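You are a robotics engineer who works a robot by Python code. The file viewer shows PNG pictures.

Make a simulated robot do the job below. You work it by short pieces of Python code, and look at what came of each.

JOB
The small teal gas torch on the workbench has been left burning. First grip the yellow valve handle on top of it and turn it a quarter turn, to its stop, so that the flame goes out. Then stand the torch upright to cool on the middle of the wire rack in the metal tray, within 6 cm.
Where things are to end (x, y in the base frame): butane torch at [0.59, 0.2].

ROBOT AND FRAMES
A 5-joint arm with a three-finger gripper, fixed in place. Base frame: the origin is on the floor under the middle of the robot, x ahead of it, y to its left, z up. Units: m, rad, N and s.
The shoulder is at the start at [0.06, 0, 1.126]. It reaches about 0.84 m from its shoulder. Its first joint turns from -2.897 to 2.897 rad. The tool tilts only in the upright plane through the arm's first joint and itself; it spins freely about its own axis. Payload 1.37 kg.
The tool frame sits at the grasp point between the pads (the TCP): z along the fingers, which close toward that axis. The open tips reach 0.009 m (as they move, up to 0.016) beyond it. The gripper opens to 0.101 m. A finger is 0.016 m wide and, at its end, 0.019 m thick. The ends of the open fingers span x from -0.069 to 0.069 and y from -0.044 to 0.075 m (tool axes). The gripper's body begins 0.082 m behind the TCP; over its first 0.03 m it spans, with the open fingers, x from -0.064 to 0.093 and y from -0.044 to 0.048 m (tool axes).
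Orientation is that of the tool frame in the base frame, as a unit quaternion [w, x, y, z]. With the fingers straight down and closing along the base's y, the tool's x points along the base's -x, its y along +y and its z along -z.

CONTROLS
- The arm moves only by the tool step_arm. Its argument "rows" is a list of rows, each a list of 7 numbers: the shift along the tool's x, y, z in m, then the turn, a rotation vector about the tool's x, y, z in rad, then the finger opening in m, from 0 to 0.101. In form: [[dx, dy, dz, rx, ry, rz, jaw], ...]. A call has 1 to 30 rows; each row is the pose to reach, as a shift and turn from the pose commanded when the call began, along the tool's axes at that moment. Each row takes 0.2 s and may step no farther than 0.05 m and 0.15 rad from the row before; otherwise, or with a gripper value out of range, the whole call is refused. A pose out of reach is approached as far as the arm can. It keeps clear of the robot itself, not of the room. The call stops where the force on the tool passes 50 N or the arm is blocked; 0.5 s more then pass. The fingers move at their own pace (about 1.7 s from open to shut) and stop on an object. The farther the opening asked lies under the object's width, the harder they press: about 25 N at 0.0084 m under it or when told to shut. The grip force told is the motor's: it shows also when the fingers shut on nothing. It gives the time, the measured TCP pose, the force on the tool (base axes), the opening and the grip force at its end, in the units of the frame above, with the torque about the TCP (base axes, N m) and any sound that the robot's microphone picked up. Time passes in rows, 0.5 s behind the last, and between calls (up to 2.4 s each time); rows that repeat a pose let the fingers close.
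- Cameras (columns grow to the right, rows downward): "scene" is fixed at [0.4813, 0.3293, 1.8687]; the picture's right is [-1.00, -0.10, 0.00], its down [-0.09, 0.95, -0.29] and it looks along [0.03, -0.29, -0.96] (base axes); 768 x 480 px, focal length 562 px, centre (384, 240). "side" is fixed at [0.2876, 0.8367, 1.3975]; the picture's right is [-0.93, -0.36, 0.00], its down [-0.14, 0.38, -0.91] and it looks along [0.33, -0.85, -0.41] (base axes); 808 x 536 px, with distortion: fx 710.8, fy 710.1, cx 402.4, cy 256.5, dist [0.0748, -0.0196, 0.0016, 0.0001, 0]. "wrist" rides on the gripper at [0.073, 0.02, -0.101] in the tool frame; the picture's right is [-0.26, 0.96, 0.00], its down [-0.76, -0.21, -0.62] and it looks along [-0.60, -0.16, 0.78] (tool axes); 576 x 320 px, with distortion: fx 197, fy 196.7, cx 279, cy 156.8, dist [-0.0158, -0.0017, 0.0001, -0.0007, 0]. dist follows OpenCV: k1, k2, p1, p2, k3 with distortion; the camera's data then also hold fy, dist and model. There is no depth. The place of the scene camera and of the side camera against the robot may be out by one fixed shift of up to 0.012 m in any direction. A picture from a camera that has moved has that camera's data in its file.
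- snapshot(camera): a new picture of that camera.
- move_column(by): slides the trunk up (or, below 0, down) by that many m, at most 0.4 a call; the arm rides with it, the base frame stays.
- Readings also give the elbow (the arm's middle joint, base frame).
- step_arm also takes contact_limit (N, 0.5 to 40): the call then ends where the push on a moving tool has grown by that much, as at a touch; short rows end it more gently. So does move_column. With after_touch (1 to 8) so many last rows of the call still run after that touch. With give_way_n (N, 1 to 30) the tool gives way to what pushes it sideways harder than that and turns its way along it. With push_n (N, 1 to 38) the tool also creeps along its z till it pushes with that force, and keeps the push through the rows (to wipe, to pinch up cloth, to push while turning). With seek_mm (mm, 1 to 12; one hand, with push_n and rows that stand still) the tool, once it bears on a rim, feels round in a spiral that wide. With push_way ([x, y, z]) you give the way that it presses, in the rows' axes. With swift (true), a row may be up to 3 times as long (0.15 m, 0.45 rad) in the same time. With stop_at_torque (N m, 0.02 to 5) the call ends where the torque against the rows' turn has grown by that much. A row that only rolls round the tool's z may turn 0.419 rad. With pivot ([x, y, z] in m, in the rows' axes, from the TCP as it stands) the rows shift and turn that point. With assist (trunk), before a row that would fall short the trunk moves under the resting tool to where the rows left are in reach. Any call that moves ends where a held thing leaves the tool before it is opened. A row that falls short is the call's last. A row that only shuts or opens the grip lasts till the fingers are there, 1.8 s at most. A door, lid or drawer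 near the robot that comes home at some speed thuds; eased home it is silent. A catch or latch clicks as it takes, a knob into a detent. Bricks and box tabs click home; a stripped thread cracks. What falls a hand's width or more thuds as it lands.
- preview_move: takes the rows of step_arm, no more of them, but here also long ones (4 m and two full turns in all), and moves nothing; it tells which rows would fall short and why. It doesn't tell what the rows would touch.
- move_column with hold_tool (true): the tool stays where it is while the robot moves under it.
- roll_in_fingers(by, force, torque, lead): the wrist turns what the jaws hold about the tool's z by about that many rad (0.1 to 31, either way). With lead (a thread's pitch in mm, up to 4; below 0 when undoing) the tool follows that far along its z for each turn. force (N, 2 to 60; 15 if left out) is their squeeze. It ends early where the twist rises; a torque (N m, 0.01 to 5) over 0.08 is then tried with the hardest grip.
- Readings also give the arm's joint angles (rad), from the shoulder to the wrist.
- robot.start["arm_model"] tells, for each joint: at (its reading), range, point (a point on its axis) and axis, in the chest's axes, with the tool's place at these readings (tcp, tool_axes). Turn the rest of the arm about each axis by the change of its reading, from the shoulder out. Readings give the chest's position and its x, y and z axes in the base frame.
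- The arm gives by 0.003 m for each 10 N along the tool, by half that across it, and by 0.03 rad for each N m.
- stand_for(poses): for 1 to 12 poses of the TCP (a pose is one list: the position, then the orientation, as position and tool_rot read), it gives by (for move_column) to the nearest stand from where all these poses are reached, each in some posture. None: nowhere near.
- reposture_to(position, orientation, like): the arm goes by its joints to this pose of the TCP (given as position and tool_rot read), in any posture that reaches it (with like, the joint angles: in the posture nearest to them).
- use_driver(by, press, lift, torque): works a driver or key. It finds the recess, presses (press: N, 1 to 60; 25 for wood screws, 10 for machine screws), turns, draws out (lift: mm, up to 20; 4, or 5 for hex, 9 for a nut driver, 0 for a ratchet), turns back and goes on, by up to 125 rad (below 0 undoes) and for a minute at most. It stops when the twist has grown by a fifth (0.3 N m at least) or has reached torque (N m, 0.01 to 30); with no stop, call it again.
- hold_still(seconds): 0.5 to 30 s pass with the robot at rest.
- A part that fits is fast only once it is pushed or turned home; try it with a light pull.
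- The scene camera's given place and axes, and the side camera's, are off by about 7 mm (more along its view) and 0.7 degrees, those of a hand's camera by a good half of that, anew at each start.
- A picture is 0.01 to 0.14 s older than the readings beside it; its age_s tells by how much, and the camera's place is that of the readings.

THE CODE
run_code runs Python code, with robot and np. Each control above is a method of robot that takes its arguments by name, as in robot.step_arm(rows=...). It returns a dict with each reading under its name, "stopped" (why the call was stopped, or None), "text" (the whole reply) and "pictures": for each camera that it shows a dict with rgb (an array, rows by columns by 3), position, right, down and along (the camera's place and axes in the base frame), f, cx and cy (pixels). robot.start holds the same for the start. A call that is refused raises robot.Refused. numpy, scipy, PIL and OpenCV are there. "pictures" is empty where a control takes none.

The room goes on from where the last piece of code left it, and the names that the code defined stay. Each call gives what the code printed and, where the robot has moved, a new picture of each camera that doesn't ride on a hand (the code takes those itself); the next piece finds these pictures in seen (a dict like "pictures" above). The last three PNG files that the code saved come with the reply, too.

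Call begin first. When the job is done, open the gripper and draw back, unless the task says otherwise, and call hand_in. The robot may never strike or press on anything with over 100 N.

Request:
begin()

```text
The code runs in /workdir/runs/start0.
time: 0.0
position: [0.3815, 0.209, 1.1721]
tool_rot: [0.0, 0.0, 1.0, -0.001]
ft_force: [0.2, -0.3, 0.3]
wrist_torque: [-0.01, 0.0, 0.0]
grip_width: 0.0986
grip_force: 0.1
joint angles: [-0.571, 0.258, 0.0, 1.581, 0.0, 1.302, 0.571]
elbow: [0.1631, 0.0635, 1.4444]
trunk travel left (down, up): [-0.525, 0.065]
chest position: [0.0007, 0.0023, 1.1261]
chest axes: [[1.0, 0.0, 0.0003], [0.0, 1.0, -0.0012], [-0.0003, 0.0012, 1.0]]
at 0 s; pictures: scene, side
```

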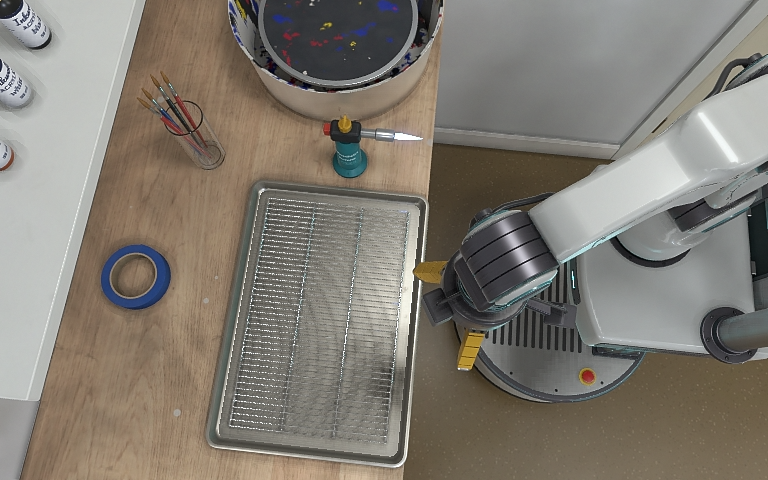

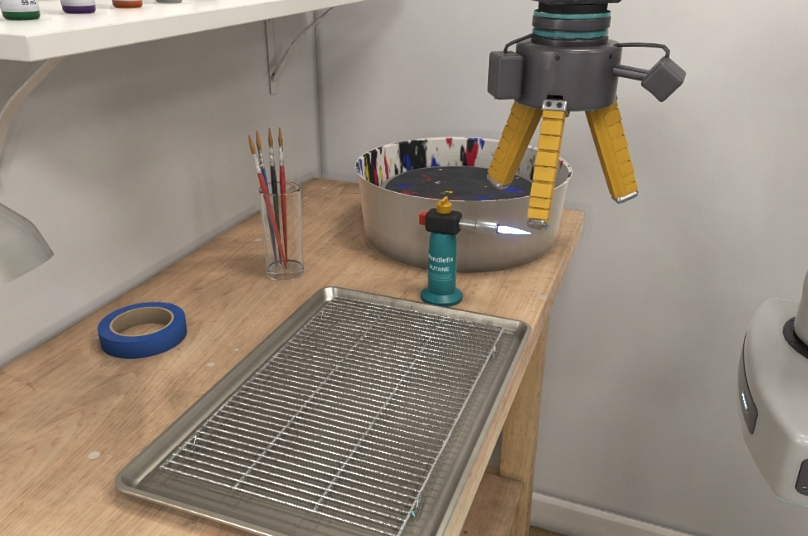

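```python
import numpy as np, cv2
from PIL import Image
s=robot.start
for k,v in s.items():
    if k not in('pictures',): print(k,':',v)
for c,p in s['pictures'].items():
    print(c,{k:v for k,v in p.items() if k!='rgb'})
def crop(p,box,sc,name):
    im=Image.fromarray(p['rgb']).crop(box)
    im=im.resize((im.width*sc,im.height*sc),Image.BICUBIC); im.save(name)
crop(s['pictures']['scene'],(300,90,440,200),7,'a.png')
crop(s['pictures']['side'],(400,180,550,320),7,'b.png')
w=robot.snapshot(camera='wrist')
print({k:v for k,v in w.items() if k!='pictures'})
p=w['pictures']['wrist']; print({k:v for k,v in p.items() if k!='rgb'})
crop(p,(0,0,576,320),2,'c.png')
```

```text
stopped : None
text : time: 0.0
position: [0.3815, 0.209, 1.1721]
tool_rot: [0.0, 0.0, 1.0, -0.001]
ft_force: [0.2, -0.3, 0.3]
wrist_torque: [-0.01, 0.0, 0.0]
grip_width: 0.0986
grip_force: 0.1
joint angles: [-0.571, 0.258, 0.0, 1.581, 0.0, 1.302, 0.571]
elbow: [0.1631, 0.0635, 1.4444]
trunk travel left (down, up): [-0.525, 0.065]
chest position: [0.0007, 0.0023, 1.1261]
chest axes: [[1.0, 0.0, 0.0003], [0.0, 1.0, -0.0012], [-0.0003, 0.0012, 1.0]]
time : 0.0
position : [0.3815, 0.209, 1.1721]
tool_rot : [0.0, 0.0, 1.0, -0.001]
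ft_force : [0.2, -0.3, 0.3]
wrist_torque : [-0.01, 0.0, 0.0]
grip_width : 0.0986
grip_force : 0.1
joint angles : [-0.571, 0.258, 0.0, 1.581, 0.0, 1.302, 0.571]
elbow : [0.1631, 0.0635, 1.4444]
trunk travel left (down, up) : [-0.525, 0.065]
chest position : [0.0007, 0.0023, 1.1261]
chest axes : [[1.0, 0.0, 0.0003], [0.0, 1.0, -0.0012], [-0.0003, 0.0012, 1.0]]
arm_model : {'at': [-0.57125, 0.25883, 0.0, 1.58092, 0.0, 1.30184, 0.57125], 'range': [[-2.86234, 2.86234], [-1.46608, 2.05949], [0.0, 0.0], [0.03491, 2.56563], [0.0, 0.0], [-2.00713, 2.00713], [-3.00197, 3.00197]], 'point': [[0.0603, -0.0012, -0.1563], [0.0604, -0.0013, 0.0001], [0.0822, 0.0126, 0.098], [0.1617, 0.0633, 0.3176], [0.2378, 0.1122, 0.329], [0.383, 0.2056, 0.2815], [0.383, 0.2057, 0.2115]], 'axis': [[-0.0003, 0.0012, -1.0], [-0.5406, 0.8413, 0.0012], [0.0, 0.0, 0.0], [-0.5406, 0.8413, 0.0012], [0.0, 0.0, 0.0], [-0.5406, 0.8413, 0.0012], [-0.0003, 0.0012, -1.0]], 'slides': [False, False, False, False, False, False, False], 'tcp': [0.3829, 0.2059, 0.0466], 'tool_axes': [[-1.0, 0.0, 0.0003], [0.0, 1.0, 0.0012], [-0.0003, 0.0012, -1.0]]}
scene {'position': array([0.4813, 0.3293, 1.8687]), 'right': array([-0.9953, -0.0966,  0.    ]), 'down': array([-0.0924,  0.9519, -0.2921]), 'along': array([ 0.0282, -0.2907, -0.9564]), 'f': 562.2, 'cx': 384.0, 'cy': 240.0, 'age_s': 0.053}
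wrist {'position': array([0.3082, 0.2278, 1.2734]), 'right': array([ 0.2649,  0.9643, -0.0029]), 'down': array([ 0.7556, -0.2058,  0.6218]), 'along': array([ 0.599 , -0.1669, -0.7832]), 'f': 197.0, 'cx': 279.0, 'cy': 156.8, 'fy': 196.7, 'dist': array([-0.0158, -0.0017,  0.0001, -0.0007,  0.    ]), 'model': 'radial', 'age_s': 0.019}
side {'position': array([0.2876, 0.8367, 1.3975]), 'right': array([-0.9339, -0.3575,  0.    ]), 'down': array([-0.1448,  0.3783, -0.9143]), 'along': array([ 0.3269, -0.8538, -0.4051]), 'f': 710.8, 'cx': 402.4, 'cy': 256.5, 'fy': 710.1, 'dist': array([ 0.0748, -0.0196,  0.0016,  0.0001,  0.    ]), 'model': 'radial', 'age_s': 0.104}
{'stopped': None, 'text': 'taken', 'taken': ''}
{'position': array([0.3082, 0.2278, 1.2734]), 'right': array([ 0.2649,  0.9643, -0.0029]), 'down': array([ 0.7556, -0.2058,  0.6218]), 'along': array([ 0.599 , -0.1669, -0.7832]), 'f': 197.0, 'cx': 279.0, 'cy': 156.8, 'fy': 196.7, 'dist': array([-0.0158, -0.0017,  0.0001, -0.0007,  0.    ]), 'model': 'radial', 'age_s': 0.019}
at 0 s; pictures: a.png, b.png, c.png
```

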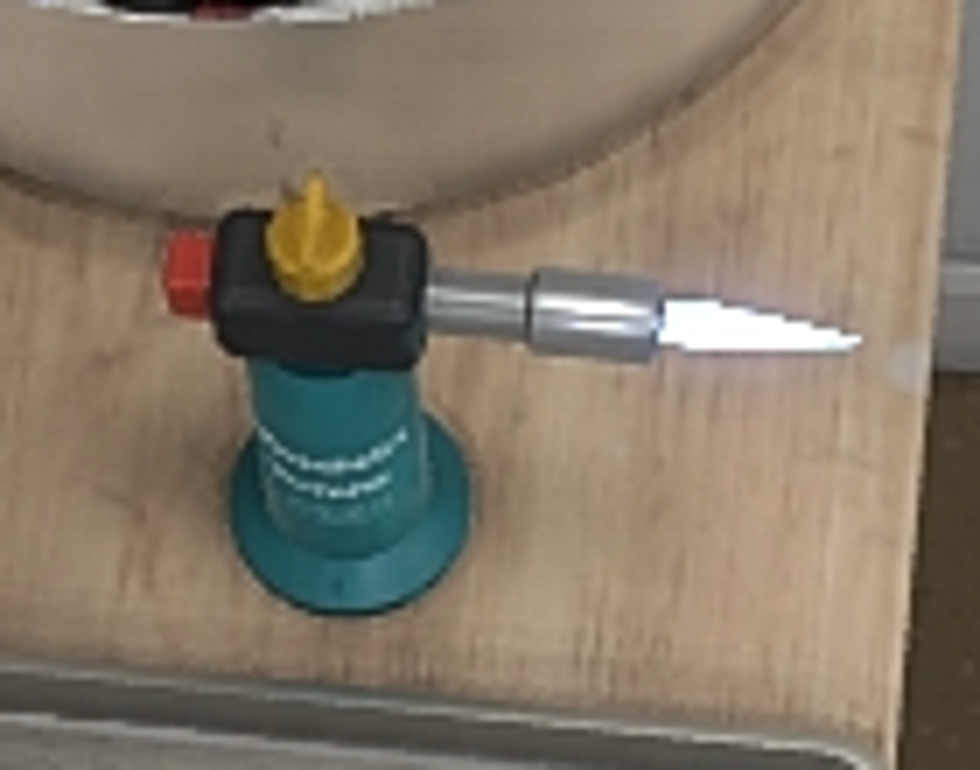

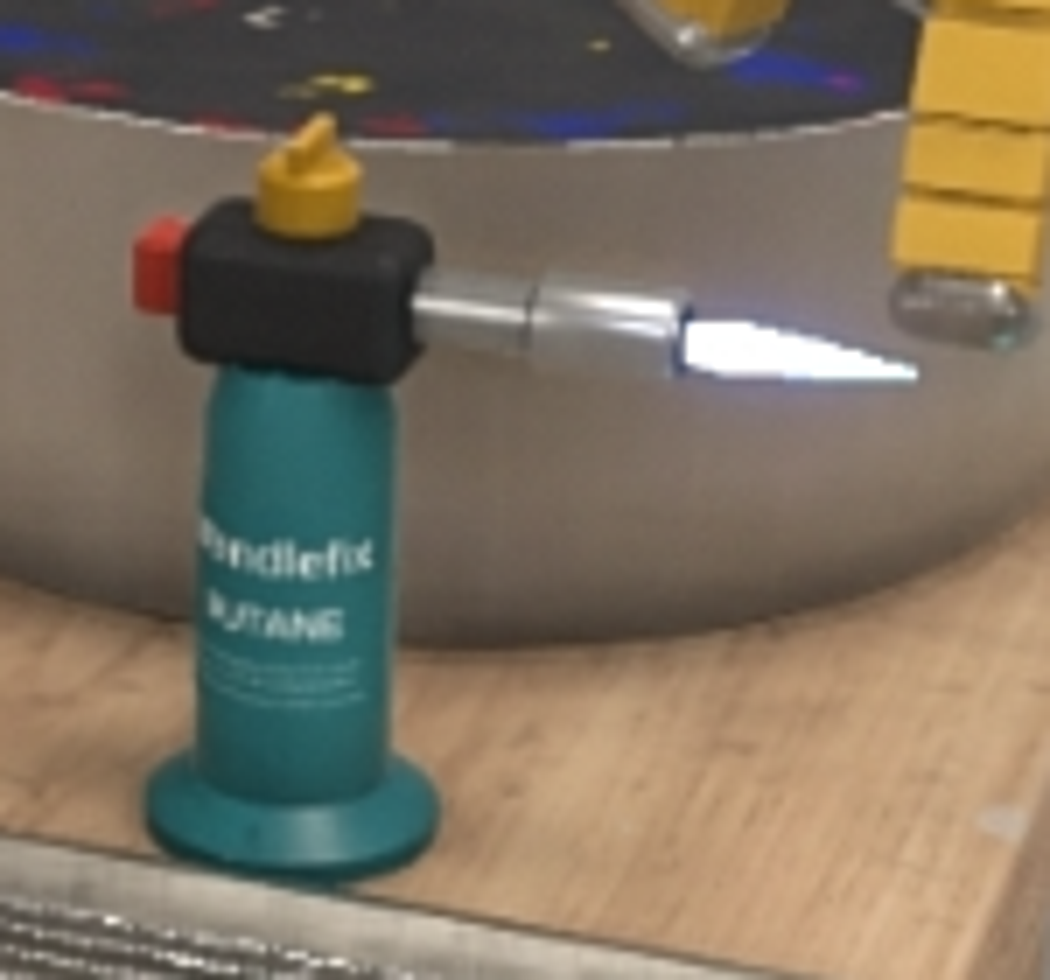

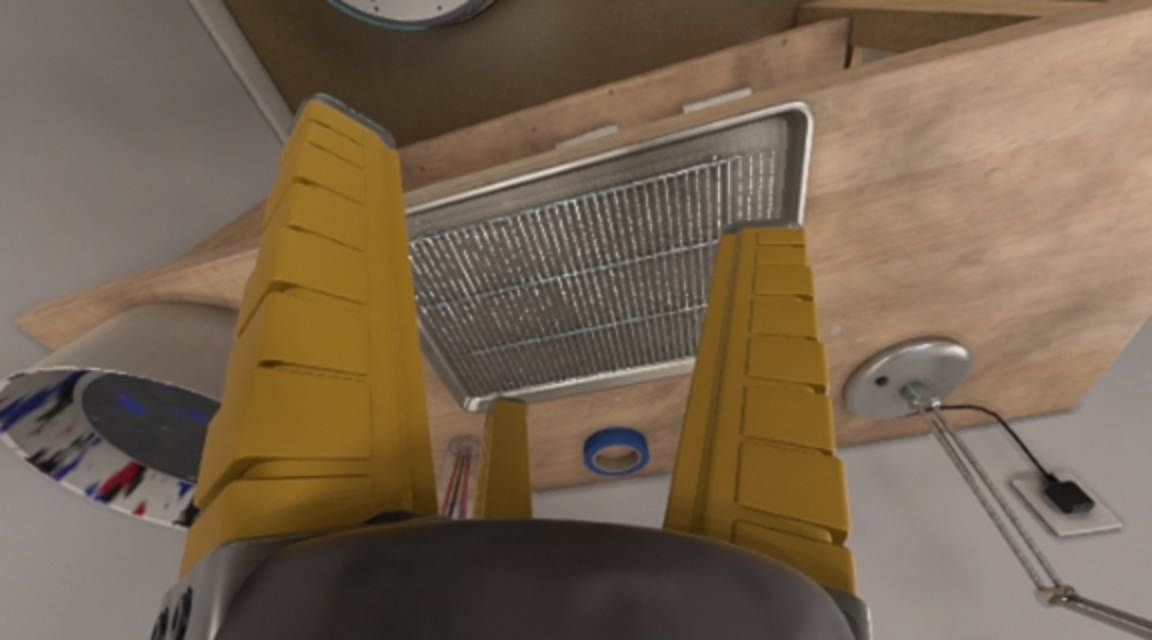

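```python
from scipy.spatial.transform import Rotation as Rot
def ray(p,u,v):
    K=np.array([[p['f'],0,p['cx']],[0,p.get('fy',p['f']),p['cy']],[0,0,1.]])
    d=np.array(p.get('dist',np.zeros(5)),float)
    x,y=cv2.undistortPoints(np.array([[[u,v]]],float),K,d)[0,0]
    r=x*np.array(p['right'])+y*np.array(p['down'])+np.array(p['along'])
    return np.array(p['position']),r/np.linalg.norm(r)
def proj(p,X):
    X=np.atleast_2d(X)-p['position']
    c=np.stack([X@p['right'],X@p['down'],X@p['along']],1)
    K=np.array([[p['f'],0,p['cx']],[0,p.get('fy',p['f']),p['cy']],[0,0,1.]])
    d=np.array(p.get('dist',np.zeros(5)),float)
    return cv2.projectPoints(c,np.zeros(3),np.zeros(3),K,d)[0][:,0]
def tri(*obs):
    A=np.zeros((3,3));b=np.zeros(3);rs=[]
    for p,u,v in obs:
        o,r=ray(p,u,v);M=np.eye(3)-np.outer(r,r);A+=M;b+=M@o;rs.append((o,M))
    X=np.linalg.solve(A,b)
    return X.round(4),[round(float(np.linalg.norm(M@(X-o))),4) for o,M in rs]
def onz(p,u,v,z):
    o,r=ray(p,u,v);return (o+r*(z-o[2])/r[2]).round(4)
S=s['pictures']['scene'];D=s['pictures']['side']
def a(x,y):return (S,300+x/7-.5,90+y/7-.5)
def b(x,y):return (D,400+x/7-.5,180+y/7-.5)
print('knob top ctr',tri(a(315,238),b(310,170)))
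print('ridge far',tri(a(316,180),b(325,118)))
print('ridge near',tri(a(311,250),b(297,150)))
print('flame tip',tri(a(860,341),b(918,373)))
print('nozzle',tri(a(660,322),b(683,340)))
print('base',tri(a(350,505),b(292,812)))
print('red',tri(a(185,250),b(160,228)))
print('dot',tri((S,206,301),(D,209,365)),tri((S,177,412),(D,94,455)))
print('tray',tri((S,255,184),(D,329,289)),tri((S,428,198),(D,529,324)),tri((S,208,444),(D,117,484)))
print('rack',tri((S,268,199),(D,332,302)),tri((S,410,211),(D,503,329)),tri((S,230,427),(D,162,467)))
```

```text
knob top ctr (array([ 0.5881, -0.1155,  1.0415]), [0.0016, 0.0016])
ridge far (array([ 0.5885, -0.1262,  1.0496]), [0.0017, 0.0017])
ridge near (array([ 0.5883, -0.1085,  1.0483]), [0.001, 0.001])
flame tip (array([ 0.4574, -0.1158,  1.0136]), [0.0023, 0.0023])
nozzle (array([ 0.5061, -0.1159,  1.0141]), [0.0018, 0.0018])
base (array([ 0.5895, -0.1187,  0.887 ]), [0.0015, 0.0015])
red (array([ 0.622 , -0.1191,  1.0227]), [0.0007, 0.0007])
dot (array([0.8148, 0.1731, 0.8823]), [0.0008, 0.0008]) (array([0.8285, 0.3638, 0.8791]), [0.0006, 0.0006])
tray (array([ 0.755 , -0.0516,  0.9005]), [0.0041, 0.0041]) (array([ 0.4367, -0.0532,  0.901 ]), [0.0003, 0.0003]) (array([0.7605, 0.4062, 0.8952]), [0.0016, 0.0016])
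rack (array([ 0.732 , -0.0249,  0.8946]), [0.0004, 0.0004]) (array([ 0.4674, -0.0244,  0.9019]), [0.0005, 0.0005]) (array([0.7281, 0.3768, 0.9021]), [0.0011, 0.0011])
at 0 s; pictures: none, as the robot has not moved
```

```python
last=s
def Rq(q): return Rot.from_quat([q[1],q[2],q[3],q[0]])
def Rdown(yaw): # yaw about base +z, from the start orientation
    return Rot.from_euler('z',yaw)*Rot.from_matrix(np.diag([-1,1,-1.]))
cmdP=np.array(s['position']);cmdR=Rdown(0);jaw=0.101
def show(r):
    print({k:r.get(k) for k in('stopped','time','position','tool_rot','ft_force','wrist_torque','grip_width','grip_force')})
    for l in r['text'].split('\n'):
        if not any(l.startswith(k) for k in('time','position','tool_rot','ft_force','wrist_torque','grip_','joint','elbow','trunk','chest')): print('  >',l)
def rows_to(P,R,j,step=0.02,astep=0.1,n=None,hold=0):
    d=cmdR.inv().apply(np.array(P)-cmdP); rv=(cmdR.inv()*R).as_rotvec()
    if n is None:n=max(1,int(np.ceil(np.linalg.norm(d)/step)),int(np.ceil(np.linalg.norm(rv)/astep)))
    rows=[list(map(float,[*(d*t),*(rv*t),j])) for t in np.arange(1,n+1)/n]
    return rows+[rows[-1]]*hold
def go(P=None,R=None,j=None,step=0.02,astep=0.1,n=None,hold=0,quiet=False,**kw):
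    global cmdP,cmdR,jaw,last
    P=cmdP if P is None else np.array(P,float);R=cmdR if R is None else R;j=jaw if j is None else j
    r=robot.step_arm(rows=rows_to(P,R,j,step,astep,n,hold),**kw)
    last=r;jaw=j
    if r['stopped'] or np.linalg.norm(np.array(r['position'])-P)>0.004:
        cmdP=np.array(r['position']);cmdR=Rq(r['tool_rot']);print('!! resync')
    else: cmdP=P;cmdR=R
    if not quiet: show(r)
    return r
def snap(c): return robot.snapshot(camera=c)['pictures'][c]
go([0.50,0.05,1.172],j=0.101,step=0.03)
W1=snap('wrist');crop(W1,(0,0,576,320),2,'a.png')
go([0.588,-0.116,1.15],j=0.101,step=0.025)
W2=snap('wrist');crop(W2,(0,0,576,320),2,'b.png')
```

```text
{'stopped': None, 'time': 2.6, 'position': [0.4993, 0.0472, 1.172], 'tool_rot': [0.0, 0.0, 1.0, 0.0], 'ft_force': [-0.4, -0.8, -0.8], 'wrist_torque': [0.03, 0.01, -0.01], 'grip_width': 0.0986, 'grip_force': 0.0}
{'stopped': None, 'time': 4.8, 'position': [0.5896, -0.1193, 1.1504], 'tool_rot': [0.0, 0.0, 1.0, 0.0], 'ft_force': [-0.4, -0.2, -0.1], 'wrist_torque': [0.01, -0.01, -0.02], 'grip_width': 0.0986, 'grip_force': 0.1}
at 5 s; pictures: scene, side, a.png, b.png
```

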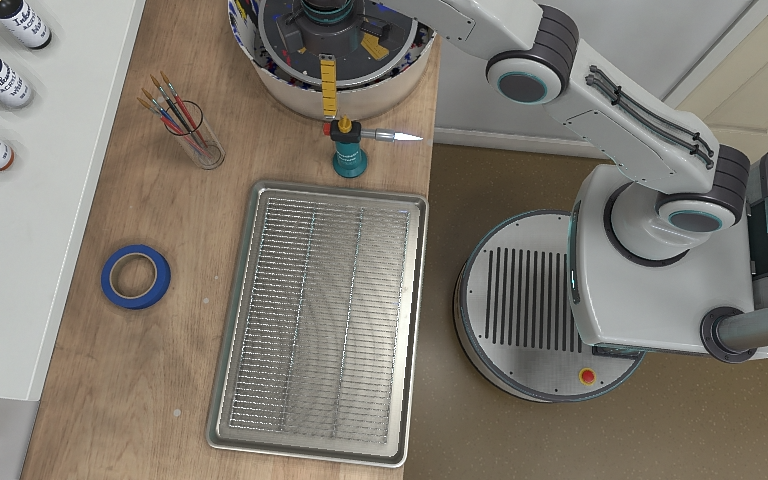

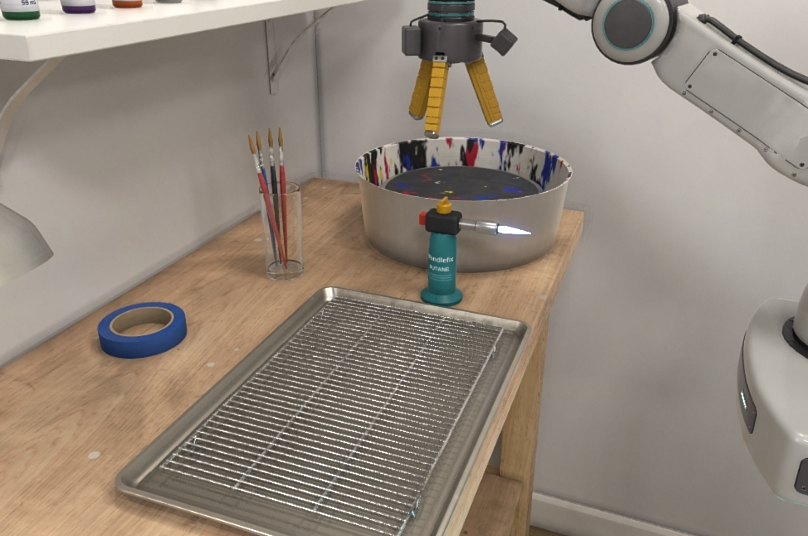

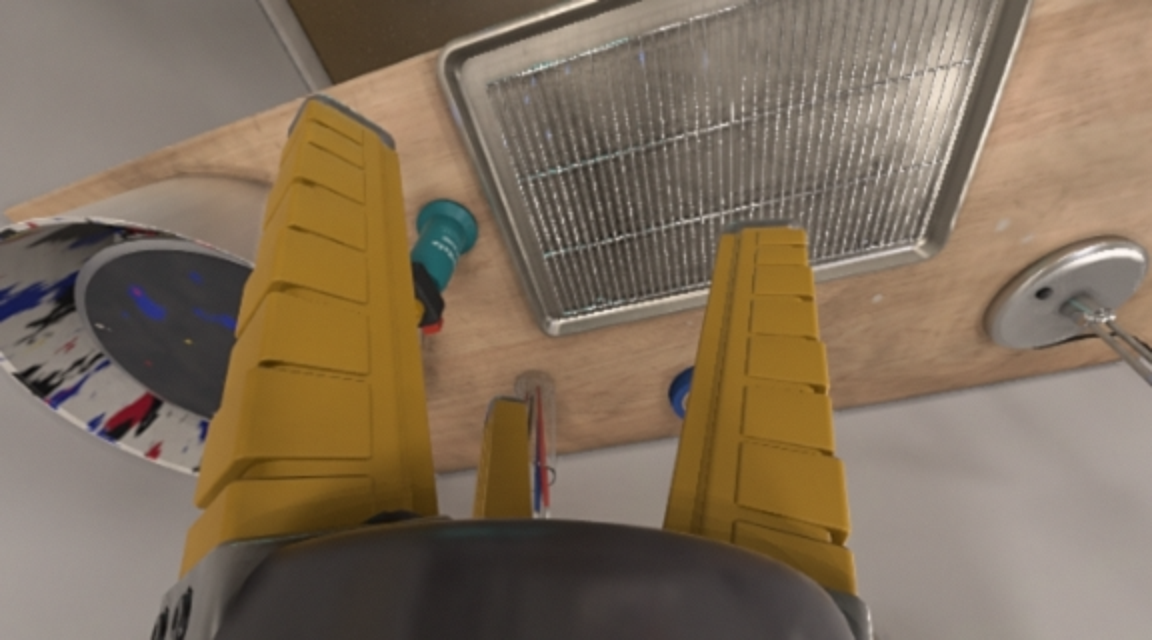

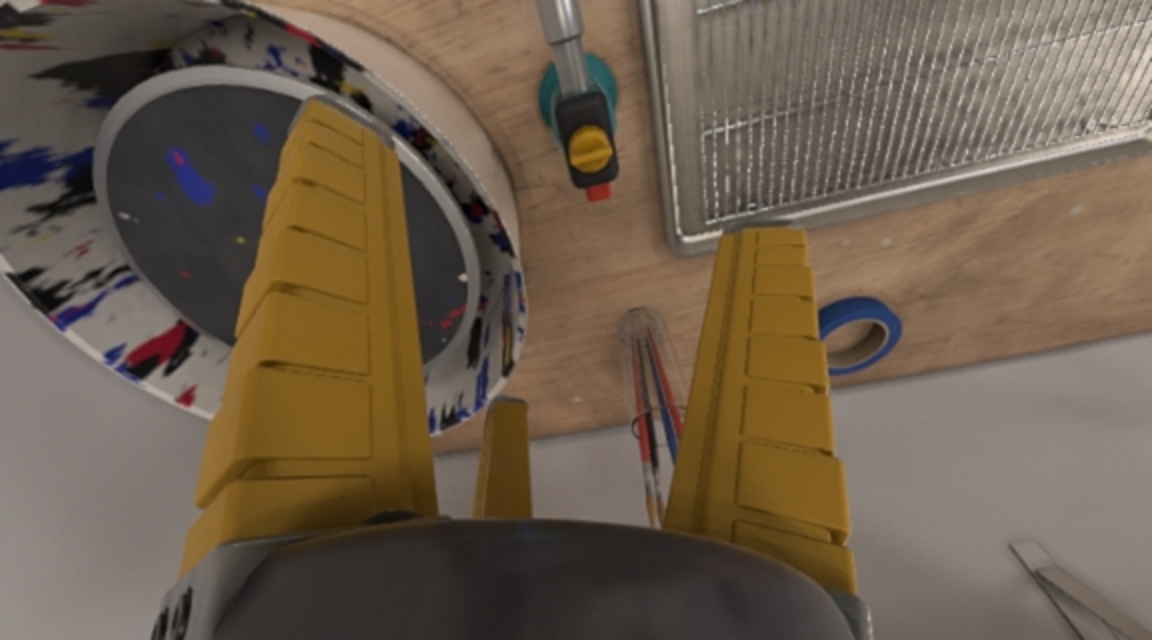

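```python
cmdP=np.array(last['position'])
go([0.588,-0.116,1.085],step=0.012,hold=2)
V={}
V[0]=(snap('wrist'),last)
crop(V[0][0],(230,50,350,170),8,'a.png')
go(R=Rdown(-np.pi/2),astep=0.14,hold=2)
V[-90]=(snap('wrist'),last)
crop(V[-90][0],(230,50,350,170),8,'b.png')
go(R=Rdown(0),astep=0.14)
go(R=Rdown(np.pi/2),astep=0.14,hold=2)
V[90]=(snap('wrist'),last)
crop(V[90][0],(230,50,350,170),8,'c.png')
```

```text
{'stopped': None, 'time': 6.6, 'position': [0.587, -0.113, 1.0834], 'tool_rot': [0.0, 0.0, 1.0, 0.0], 'ft_force': [-0.2, 0.1, 0.2], 'wrist_torque': [-0.04, -0.01, -0.01], 'grip_width': 0.0986, 'grip_force': 0.0}
  > mean force: [-0.14, -0.07, -0.67]
{'stopped': None, 'time': 9.6, 'position': [0.5879, -0.1148, 1.0829], 'tool_rot': [0.002, 0.707, 0.707, 0.001], 'ft_force': [0.1, 1.2, 0.2], 'wrist_torque': [0.01, -0.01, 0.02], 'grip_width': 0.0986, 'grip_force': 0.1}
  > mean force: [0.11, 0.23, 0.19]
{'stopped': None, 'time': 12.4, 'position': [0.5874, -0.115, 1.083], 'tool_rot': [0.002, 0.0, 1.0, -0.001], 'ft_force': [0.9, 0.3, -0.4], 'wrist_torque': [0.02, 0.01, -0.02], 'grip_width': 0.0986, 'grip_force': 0.0}
{'stopped': None, 'time': 15.3, 'position': [0.589, -0.1153, 1.0854], 'tool_rot': [0.0, 0.708, -0.706, 0.0], 'ft_force': [0.9, 0.5, -0.4], 'wrist_torque': [0.03, 0.0, -0.01], 'grip_width': 0.0986, 'grip_force': 0.1}
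  > mean force: [-0.26, -0.16, 0.47]
at 15 s; pictures: scene, side, a.png, b.png, c.png
```

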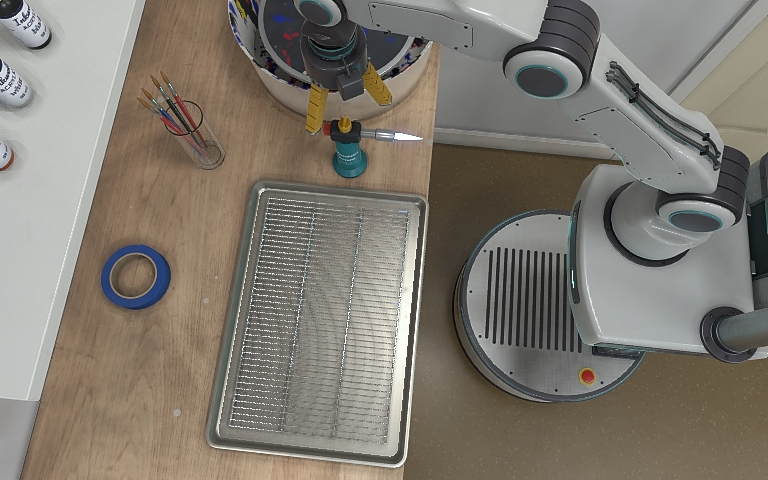

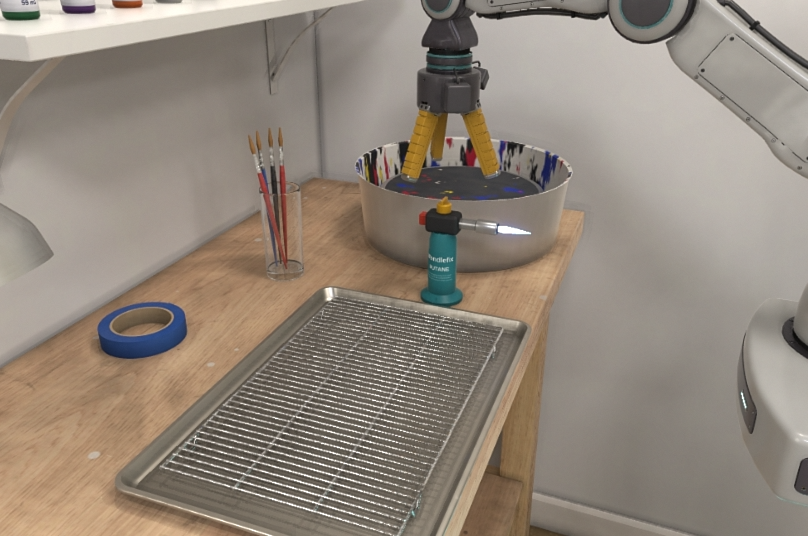

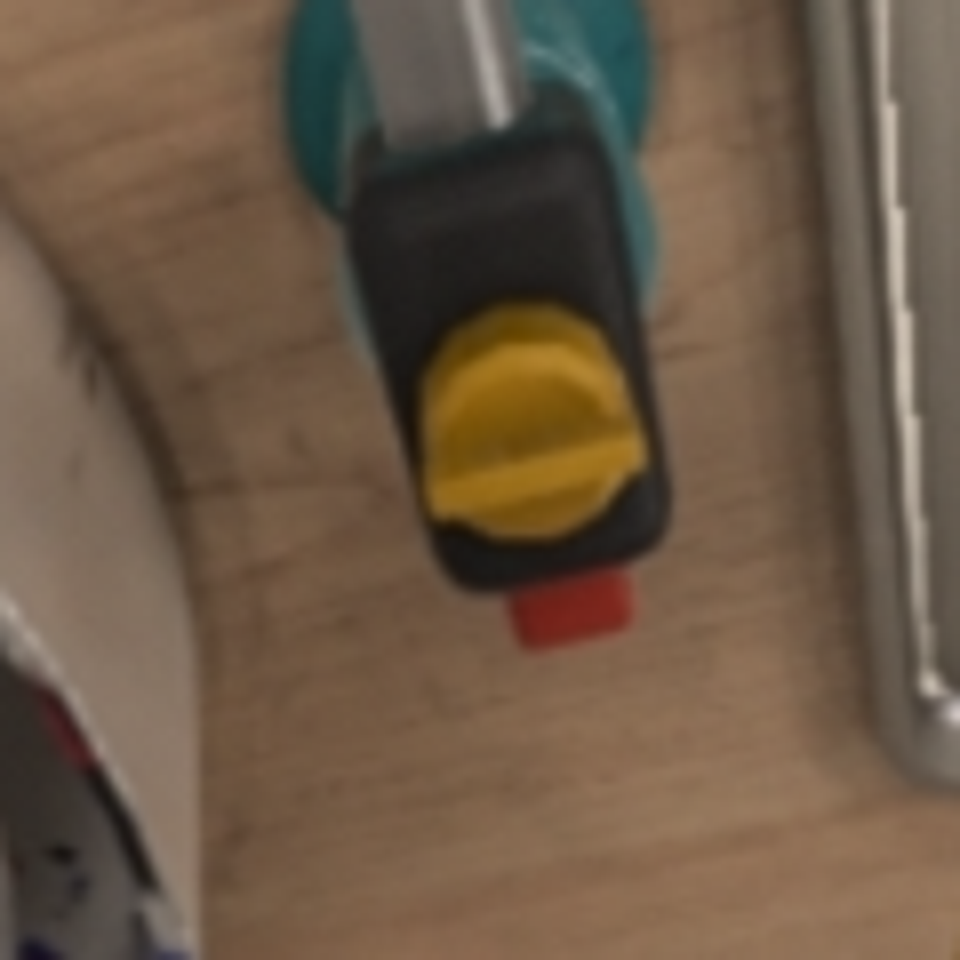

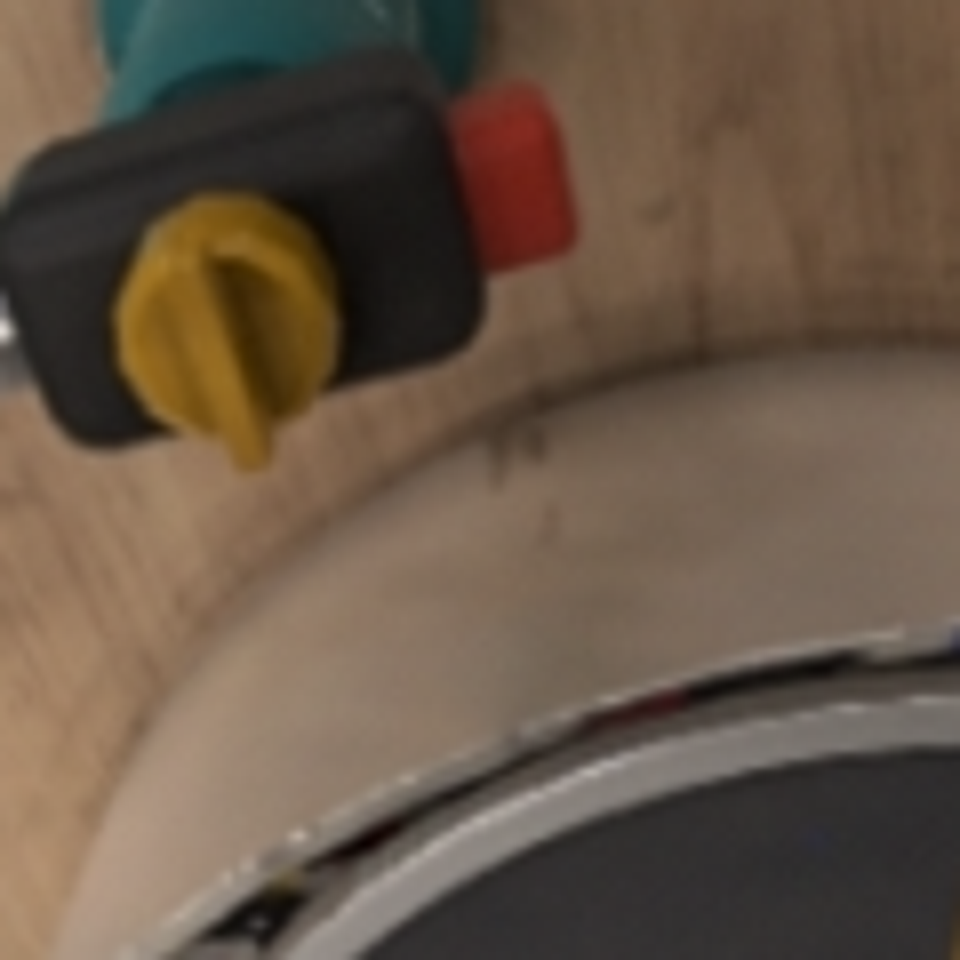

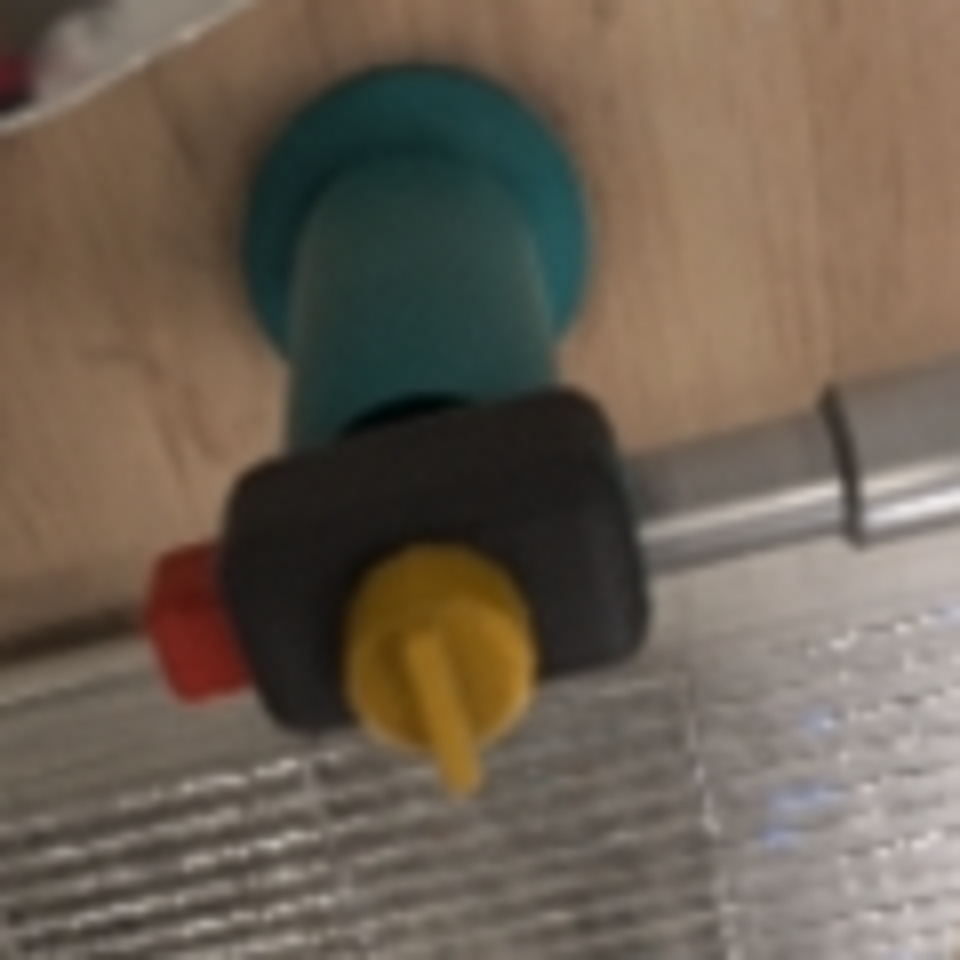

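```python
def w(k,x,y):return (V[k][0],230+x/8-.5,50+y/8-.5)
for k in V: print(k,V[k][0]['position'],V[k][1]['position'])
print('ridge -y end',tri(w(0,432,502),w(-90,254,466),w(90,421,636)))
print('ridge +y end',tri(w(0,642,450),w(-90,190,275),w(90,464,792)))
print('top ctr',tri(w(0,530,442),w(-90,226,335),w(90,441,668)))
print('top ctr',tri(w(0,530,442),w(-90,226,335)),tri(w(-90,226,335),w(90,441,668)),tri(w(0,530,442),w(90,441,668)))
print('W2',tri(w(0,530,442),(W2,591/2-.5,151/2-.5)))
for z in(1.035,1.04,1.045):print(z,onz(*w(0,530,442),z),onz(*w(-90,226,335),z),onz(*w(90,441,668),z),onz(W2,591/2-.5,151/2-.5,z))
crop(seen['side'],(390,90,550,320),5,'a.png')
crop(seen['scene'],(280,30,440,200),6,'b.png')
print(proj(seen['side'],last['position']),proj(seen['scene'],last['position']))
```

```text
0 [ 0.5122 -0.0935  1.1861] [0.587, -0.113, 1.0834]
-90 [ 0.6079 -0.042   1.185 ] [0.5879, -0.1148, 1.0829]
90 [ 0.5683 -0.1885  1.1875] [0.589, -0.1153, 1.0854]
ridge -y end (array([ 0.5819, -0.1053,  1.0405]), [0.0036, 0.0054, 0.0058])
ridge +y end (array([ 0.5821, -0.0848,  1.0414]), [0.0032, 0.0046, 0.0058])
top ctr (array([ 0.582 , -0.095 ,  1.0313]), [0.0032, 0.0056, 0.0057])
top ctr (array([ 0.5788, -0.0949,  1.0317]), [0.0034, 0.0034]) (array([ 0.5827, -0.0932,  1.0319]), [0.0054, 0.0054]) (array([ 0.5848, -0.0965,  1.0301]), [0.0036, 0.0036])
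W2 (array([ 0.5797, -0.0985,  1.0331]), [0.0006, 0.0006])
1.035 [ 0.579  -0.0979  1.035 ] [ 0.5782 -0.0906  1.035 ] [ 0.5873 -0.0971  1.035 ] [ 0.5791 -0.099   1.035 ]
1.04 [ 0.5768 -0.0977  1.04  ] [ 0.5792 -0.089   1.04  ] [ 0.5867 -0.1001  1.04  ] [ 0.5776 -0.099   1.04  ]
1.045 [ 0.5746 -0.0976  1.045 ] [ 0.5802 -0.0873  1.045 ] [ 0.5861 -0.1031  1.045 ] [ 0.5762 -0.099   1.045 ]
[[442.75211627 175.41236533]] [[343.02252894 109.65097481]]
at 15 s; pictures: a.png, b.png
```

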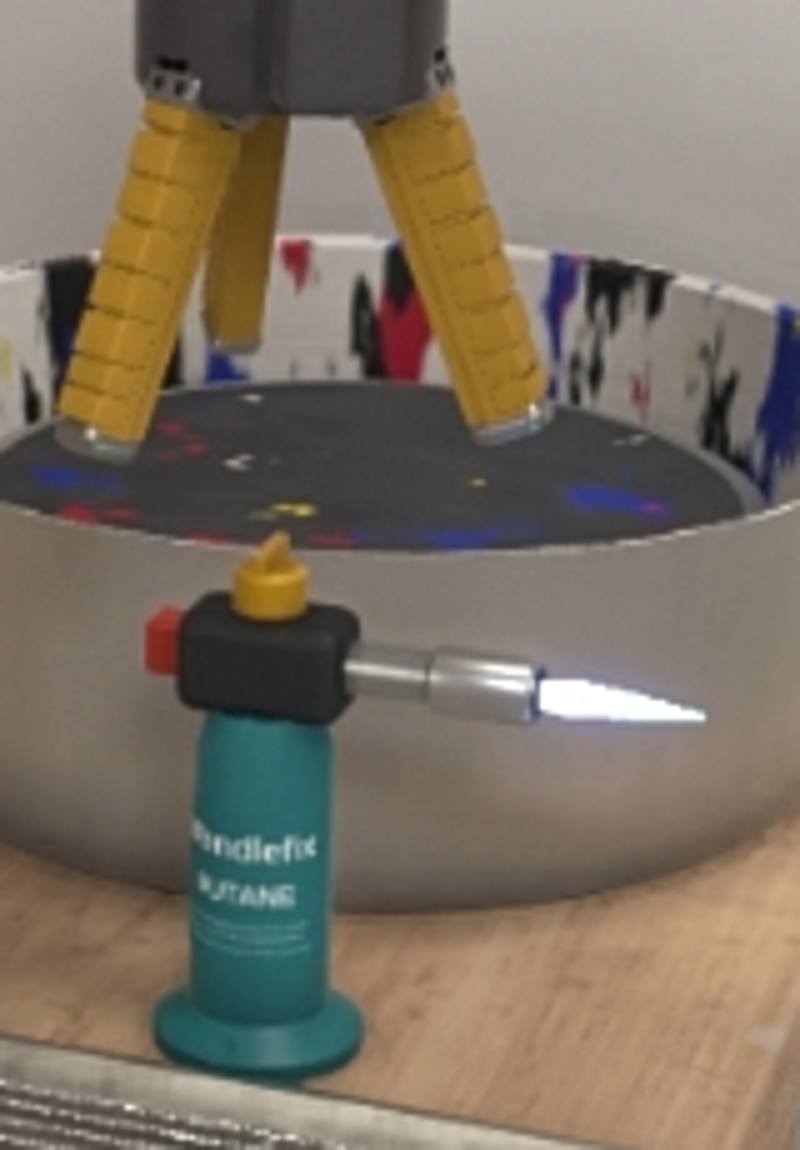

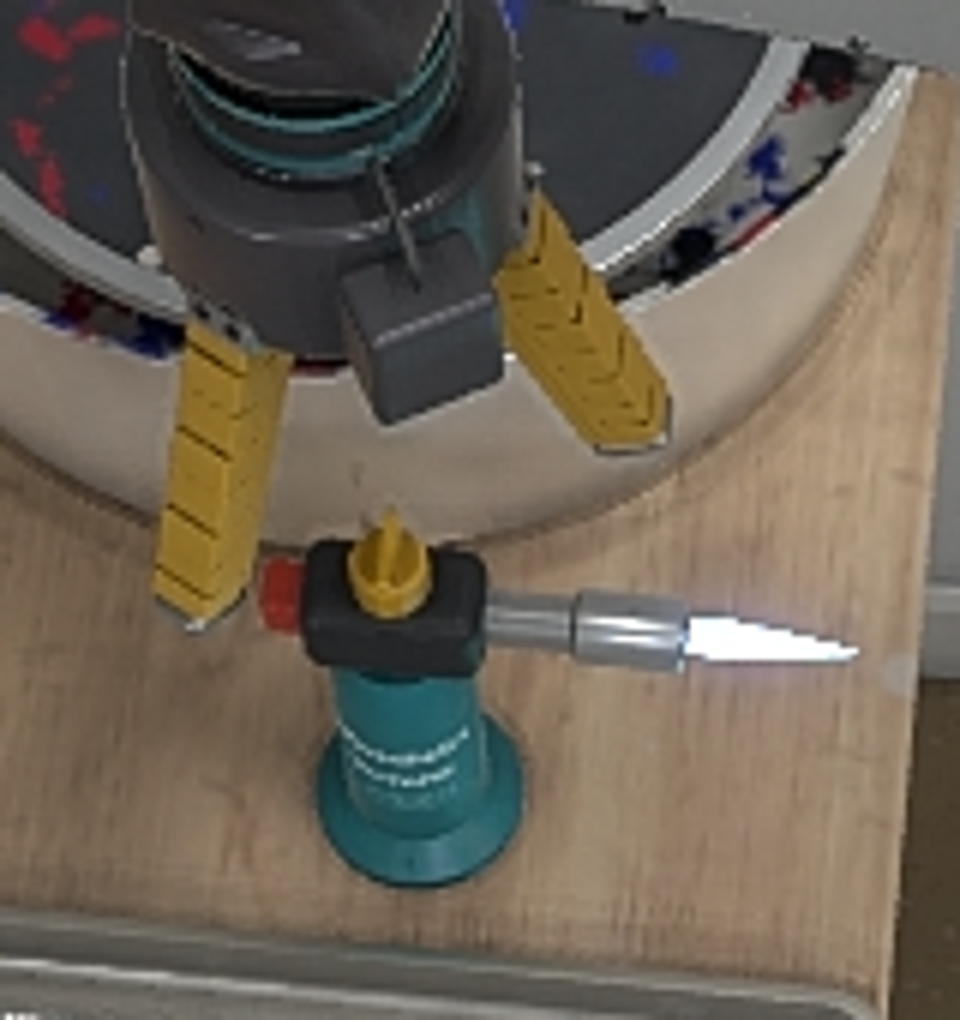

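```python
U=[]
go([0.582,-0.094,1.075],step=0.008,hold=2)
U.append((snap('wrist'),last))
for y in (0,-90,-165):
    go(R=Rdown(np.radians(y)),astep=0.14,hold=3)
    U.append((snap('wrist'),last))
def mosaic(ps,box,sc,name,cols=2):
    ims=[np.array(Image.fromarray(p['rgb']).crop(box).resize(((box[2]-box[0])*sc,(box[3]-box[1])*sc),Image.BICUBIC)) for p in ps]
    while len(ims)%cols: ims.append(ims[0]*0)
    Image.fromarray(np.vstack([np.hstack(ims[i:i+cols]) for i in range(0,len(ims),cols)])).save(name)
mosaic([u[0] for u in U],(250,90,320,160),8,'a.png')
mosaic([u[0] for u in U],(0,0,576,320),1,'b.png')
```

```text
{'stopped': None, 'time': 16.6, 'position': [0.5831, -0.0928, 1.0738], 'tool_rot': [0.0, 0.707, -0.707, 0.0], 'ft_force': [-0.8, -0.4, 0.0], 'wrist_torque': [0.01, 0.03, 0.0], 'grip_width': 0.0986, 'grip_force': 0.0}
  > mean force: [0.21, 0.28, 0.37]
{'stopped': None, 'time': 19.7, 'position': [0.5833, -0.0928, 1.0739], 'tool_rot': [-0.001, 0.001, 1.0, 0.001], 'ft_force': [0.7, 0.3, 0.4], 'wrist_torque': [-0.02, 0.0, -0.03], 'grip_width': 0.0986, 'grip_force': 0.1}
  > mean force: [-0.12, -0.01, -0.13]
{'stopped': None, 'time': 22.8, 'position': [0.5814, -0.0942, 1.0749], 'tool_rot': [-0.001, 0.707, 0.707, -0.001], 'ft_force': [-0.8, -0.5, -0.3], 'wrist_torque': [0.02, -0.01, 0.05], 'grip_width': 0.0986, 'grip_force': 0.1}
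  > mean force: [-0.05, -0.16, -0.13]
{'stopped': None, 'time': 25.5, 'position': [0.5815, -0.093, 1.0746], 'tool_rot': [0.0, 0.992, 0.128, 0.0], 'ft_force': [0.2, -0.1, 0.0], 'wrist_torque': [0.0, -0.02, -0.04], 'grip_width': 0.0986, 'grip_force': 0.0}
  > mean force: [0.28, -0.11, 0.09]
at 26 s; pictures: scene, side, a.png, b.png
```

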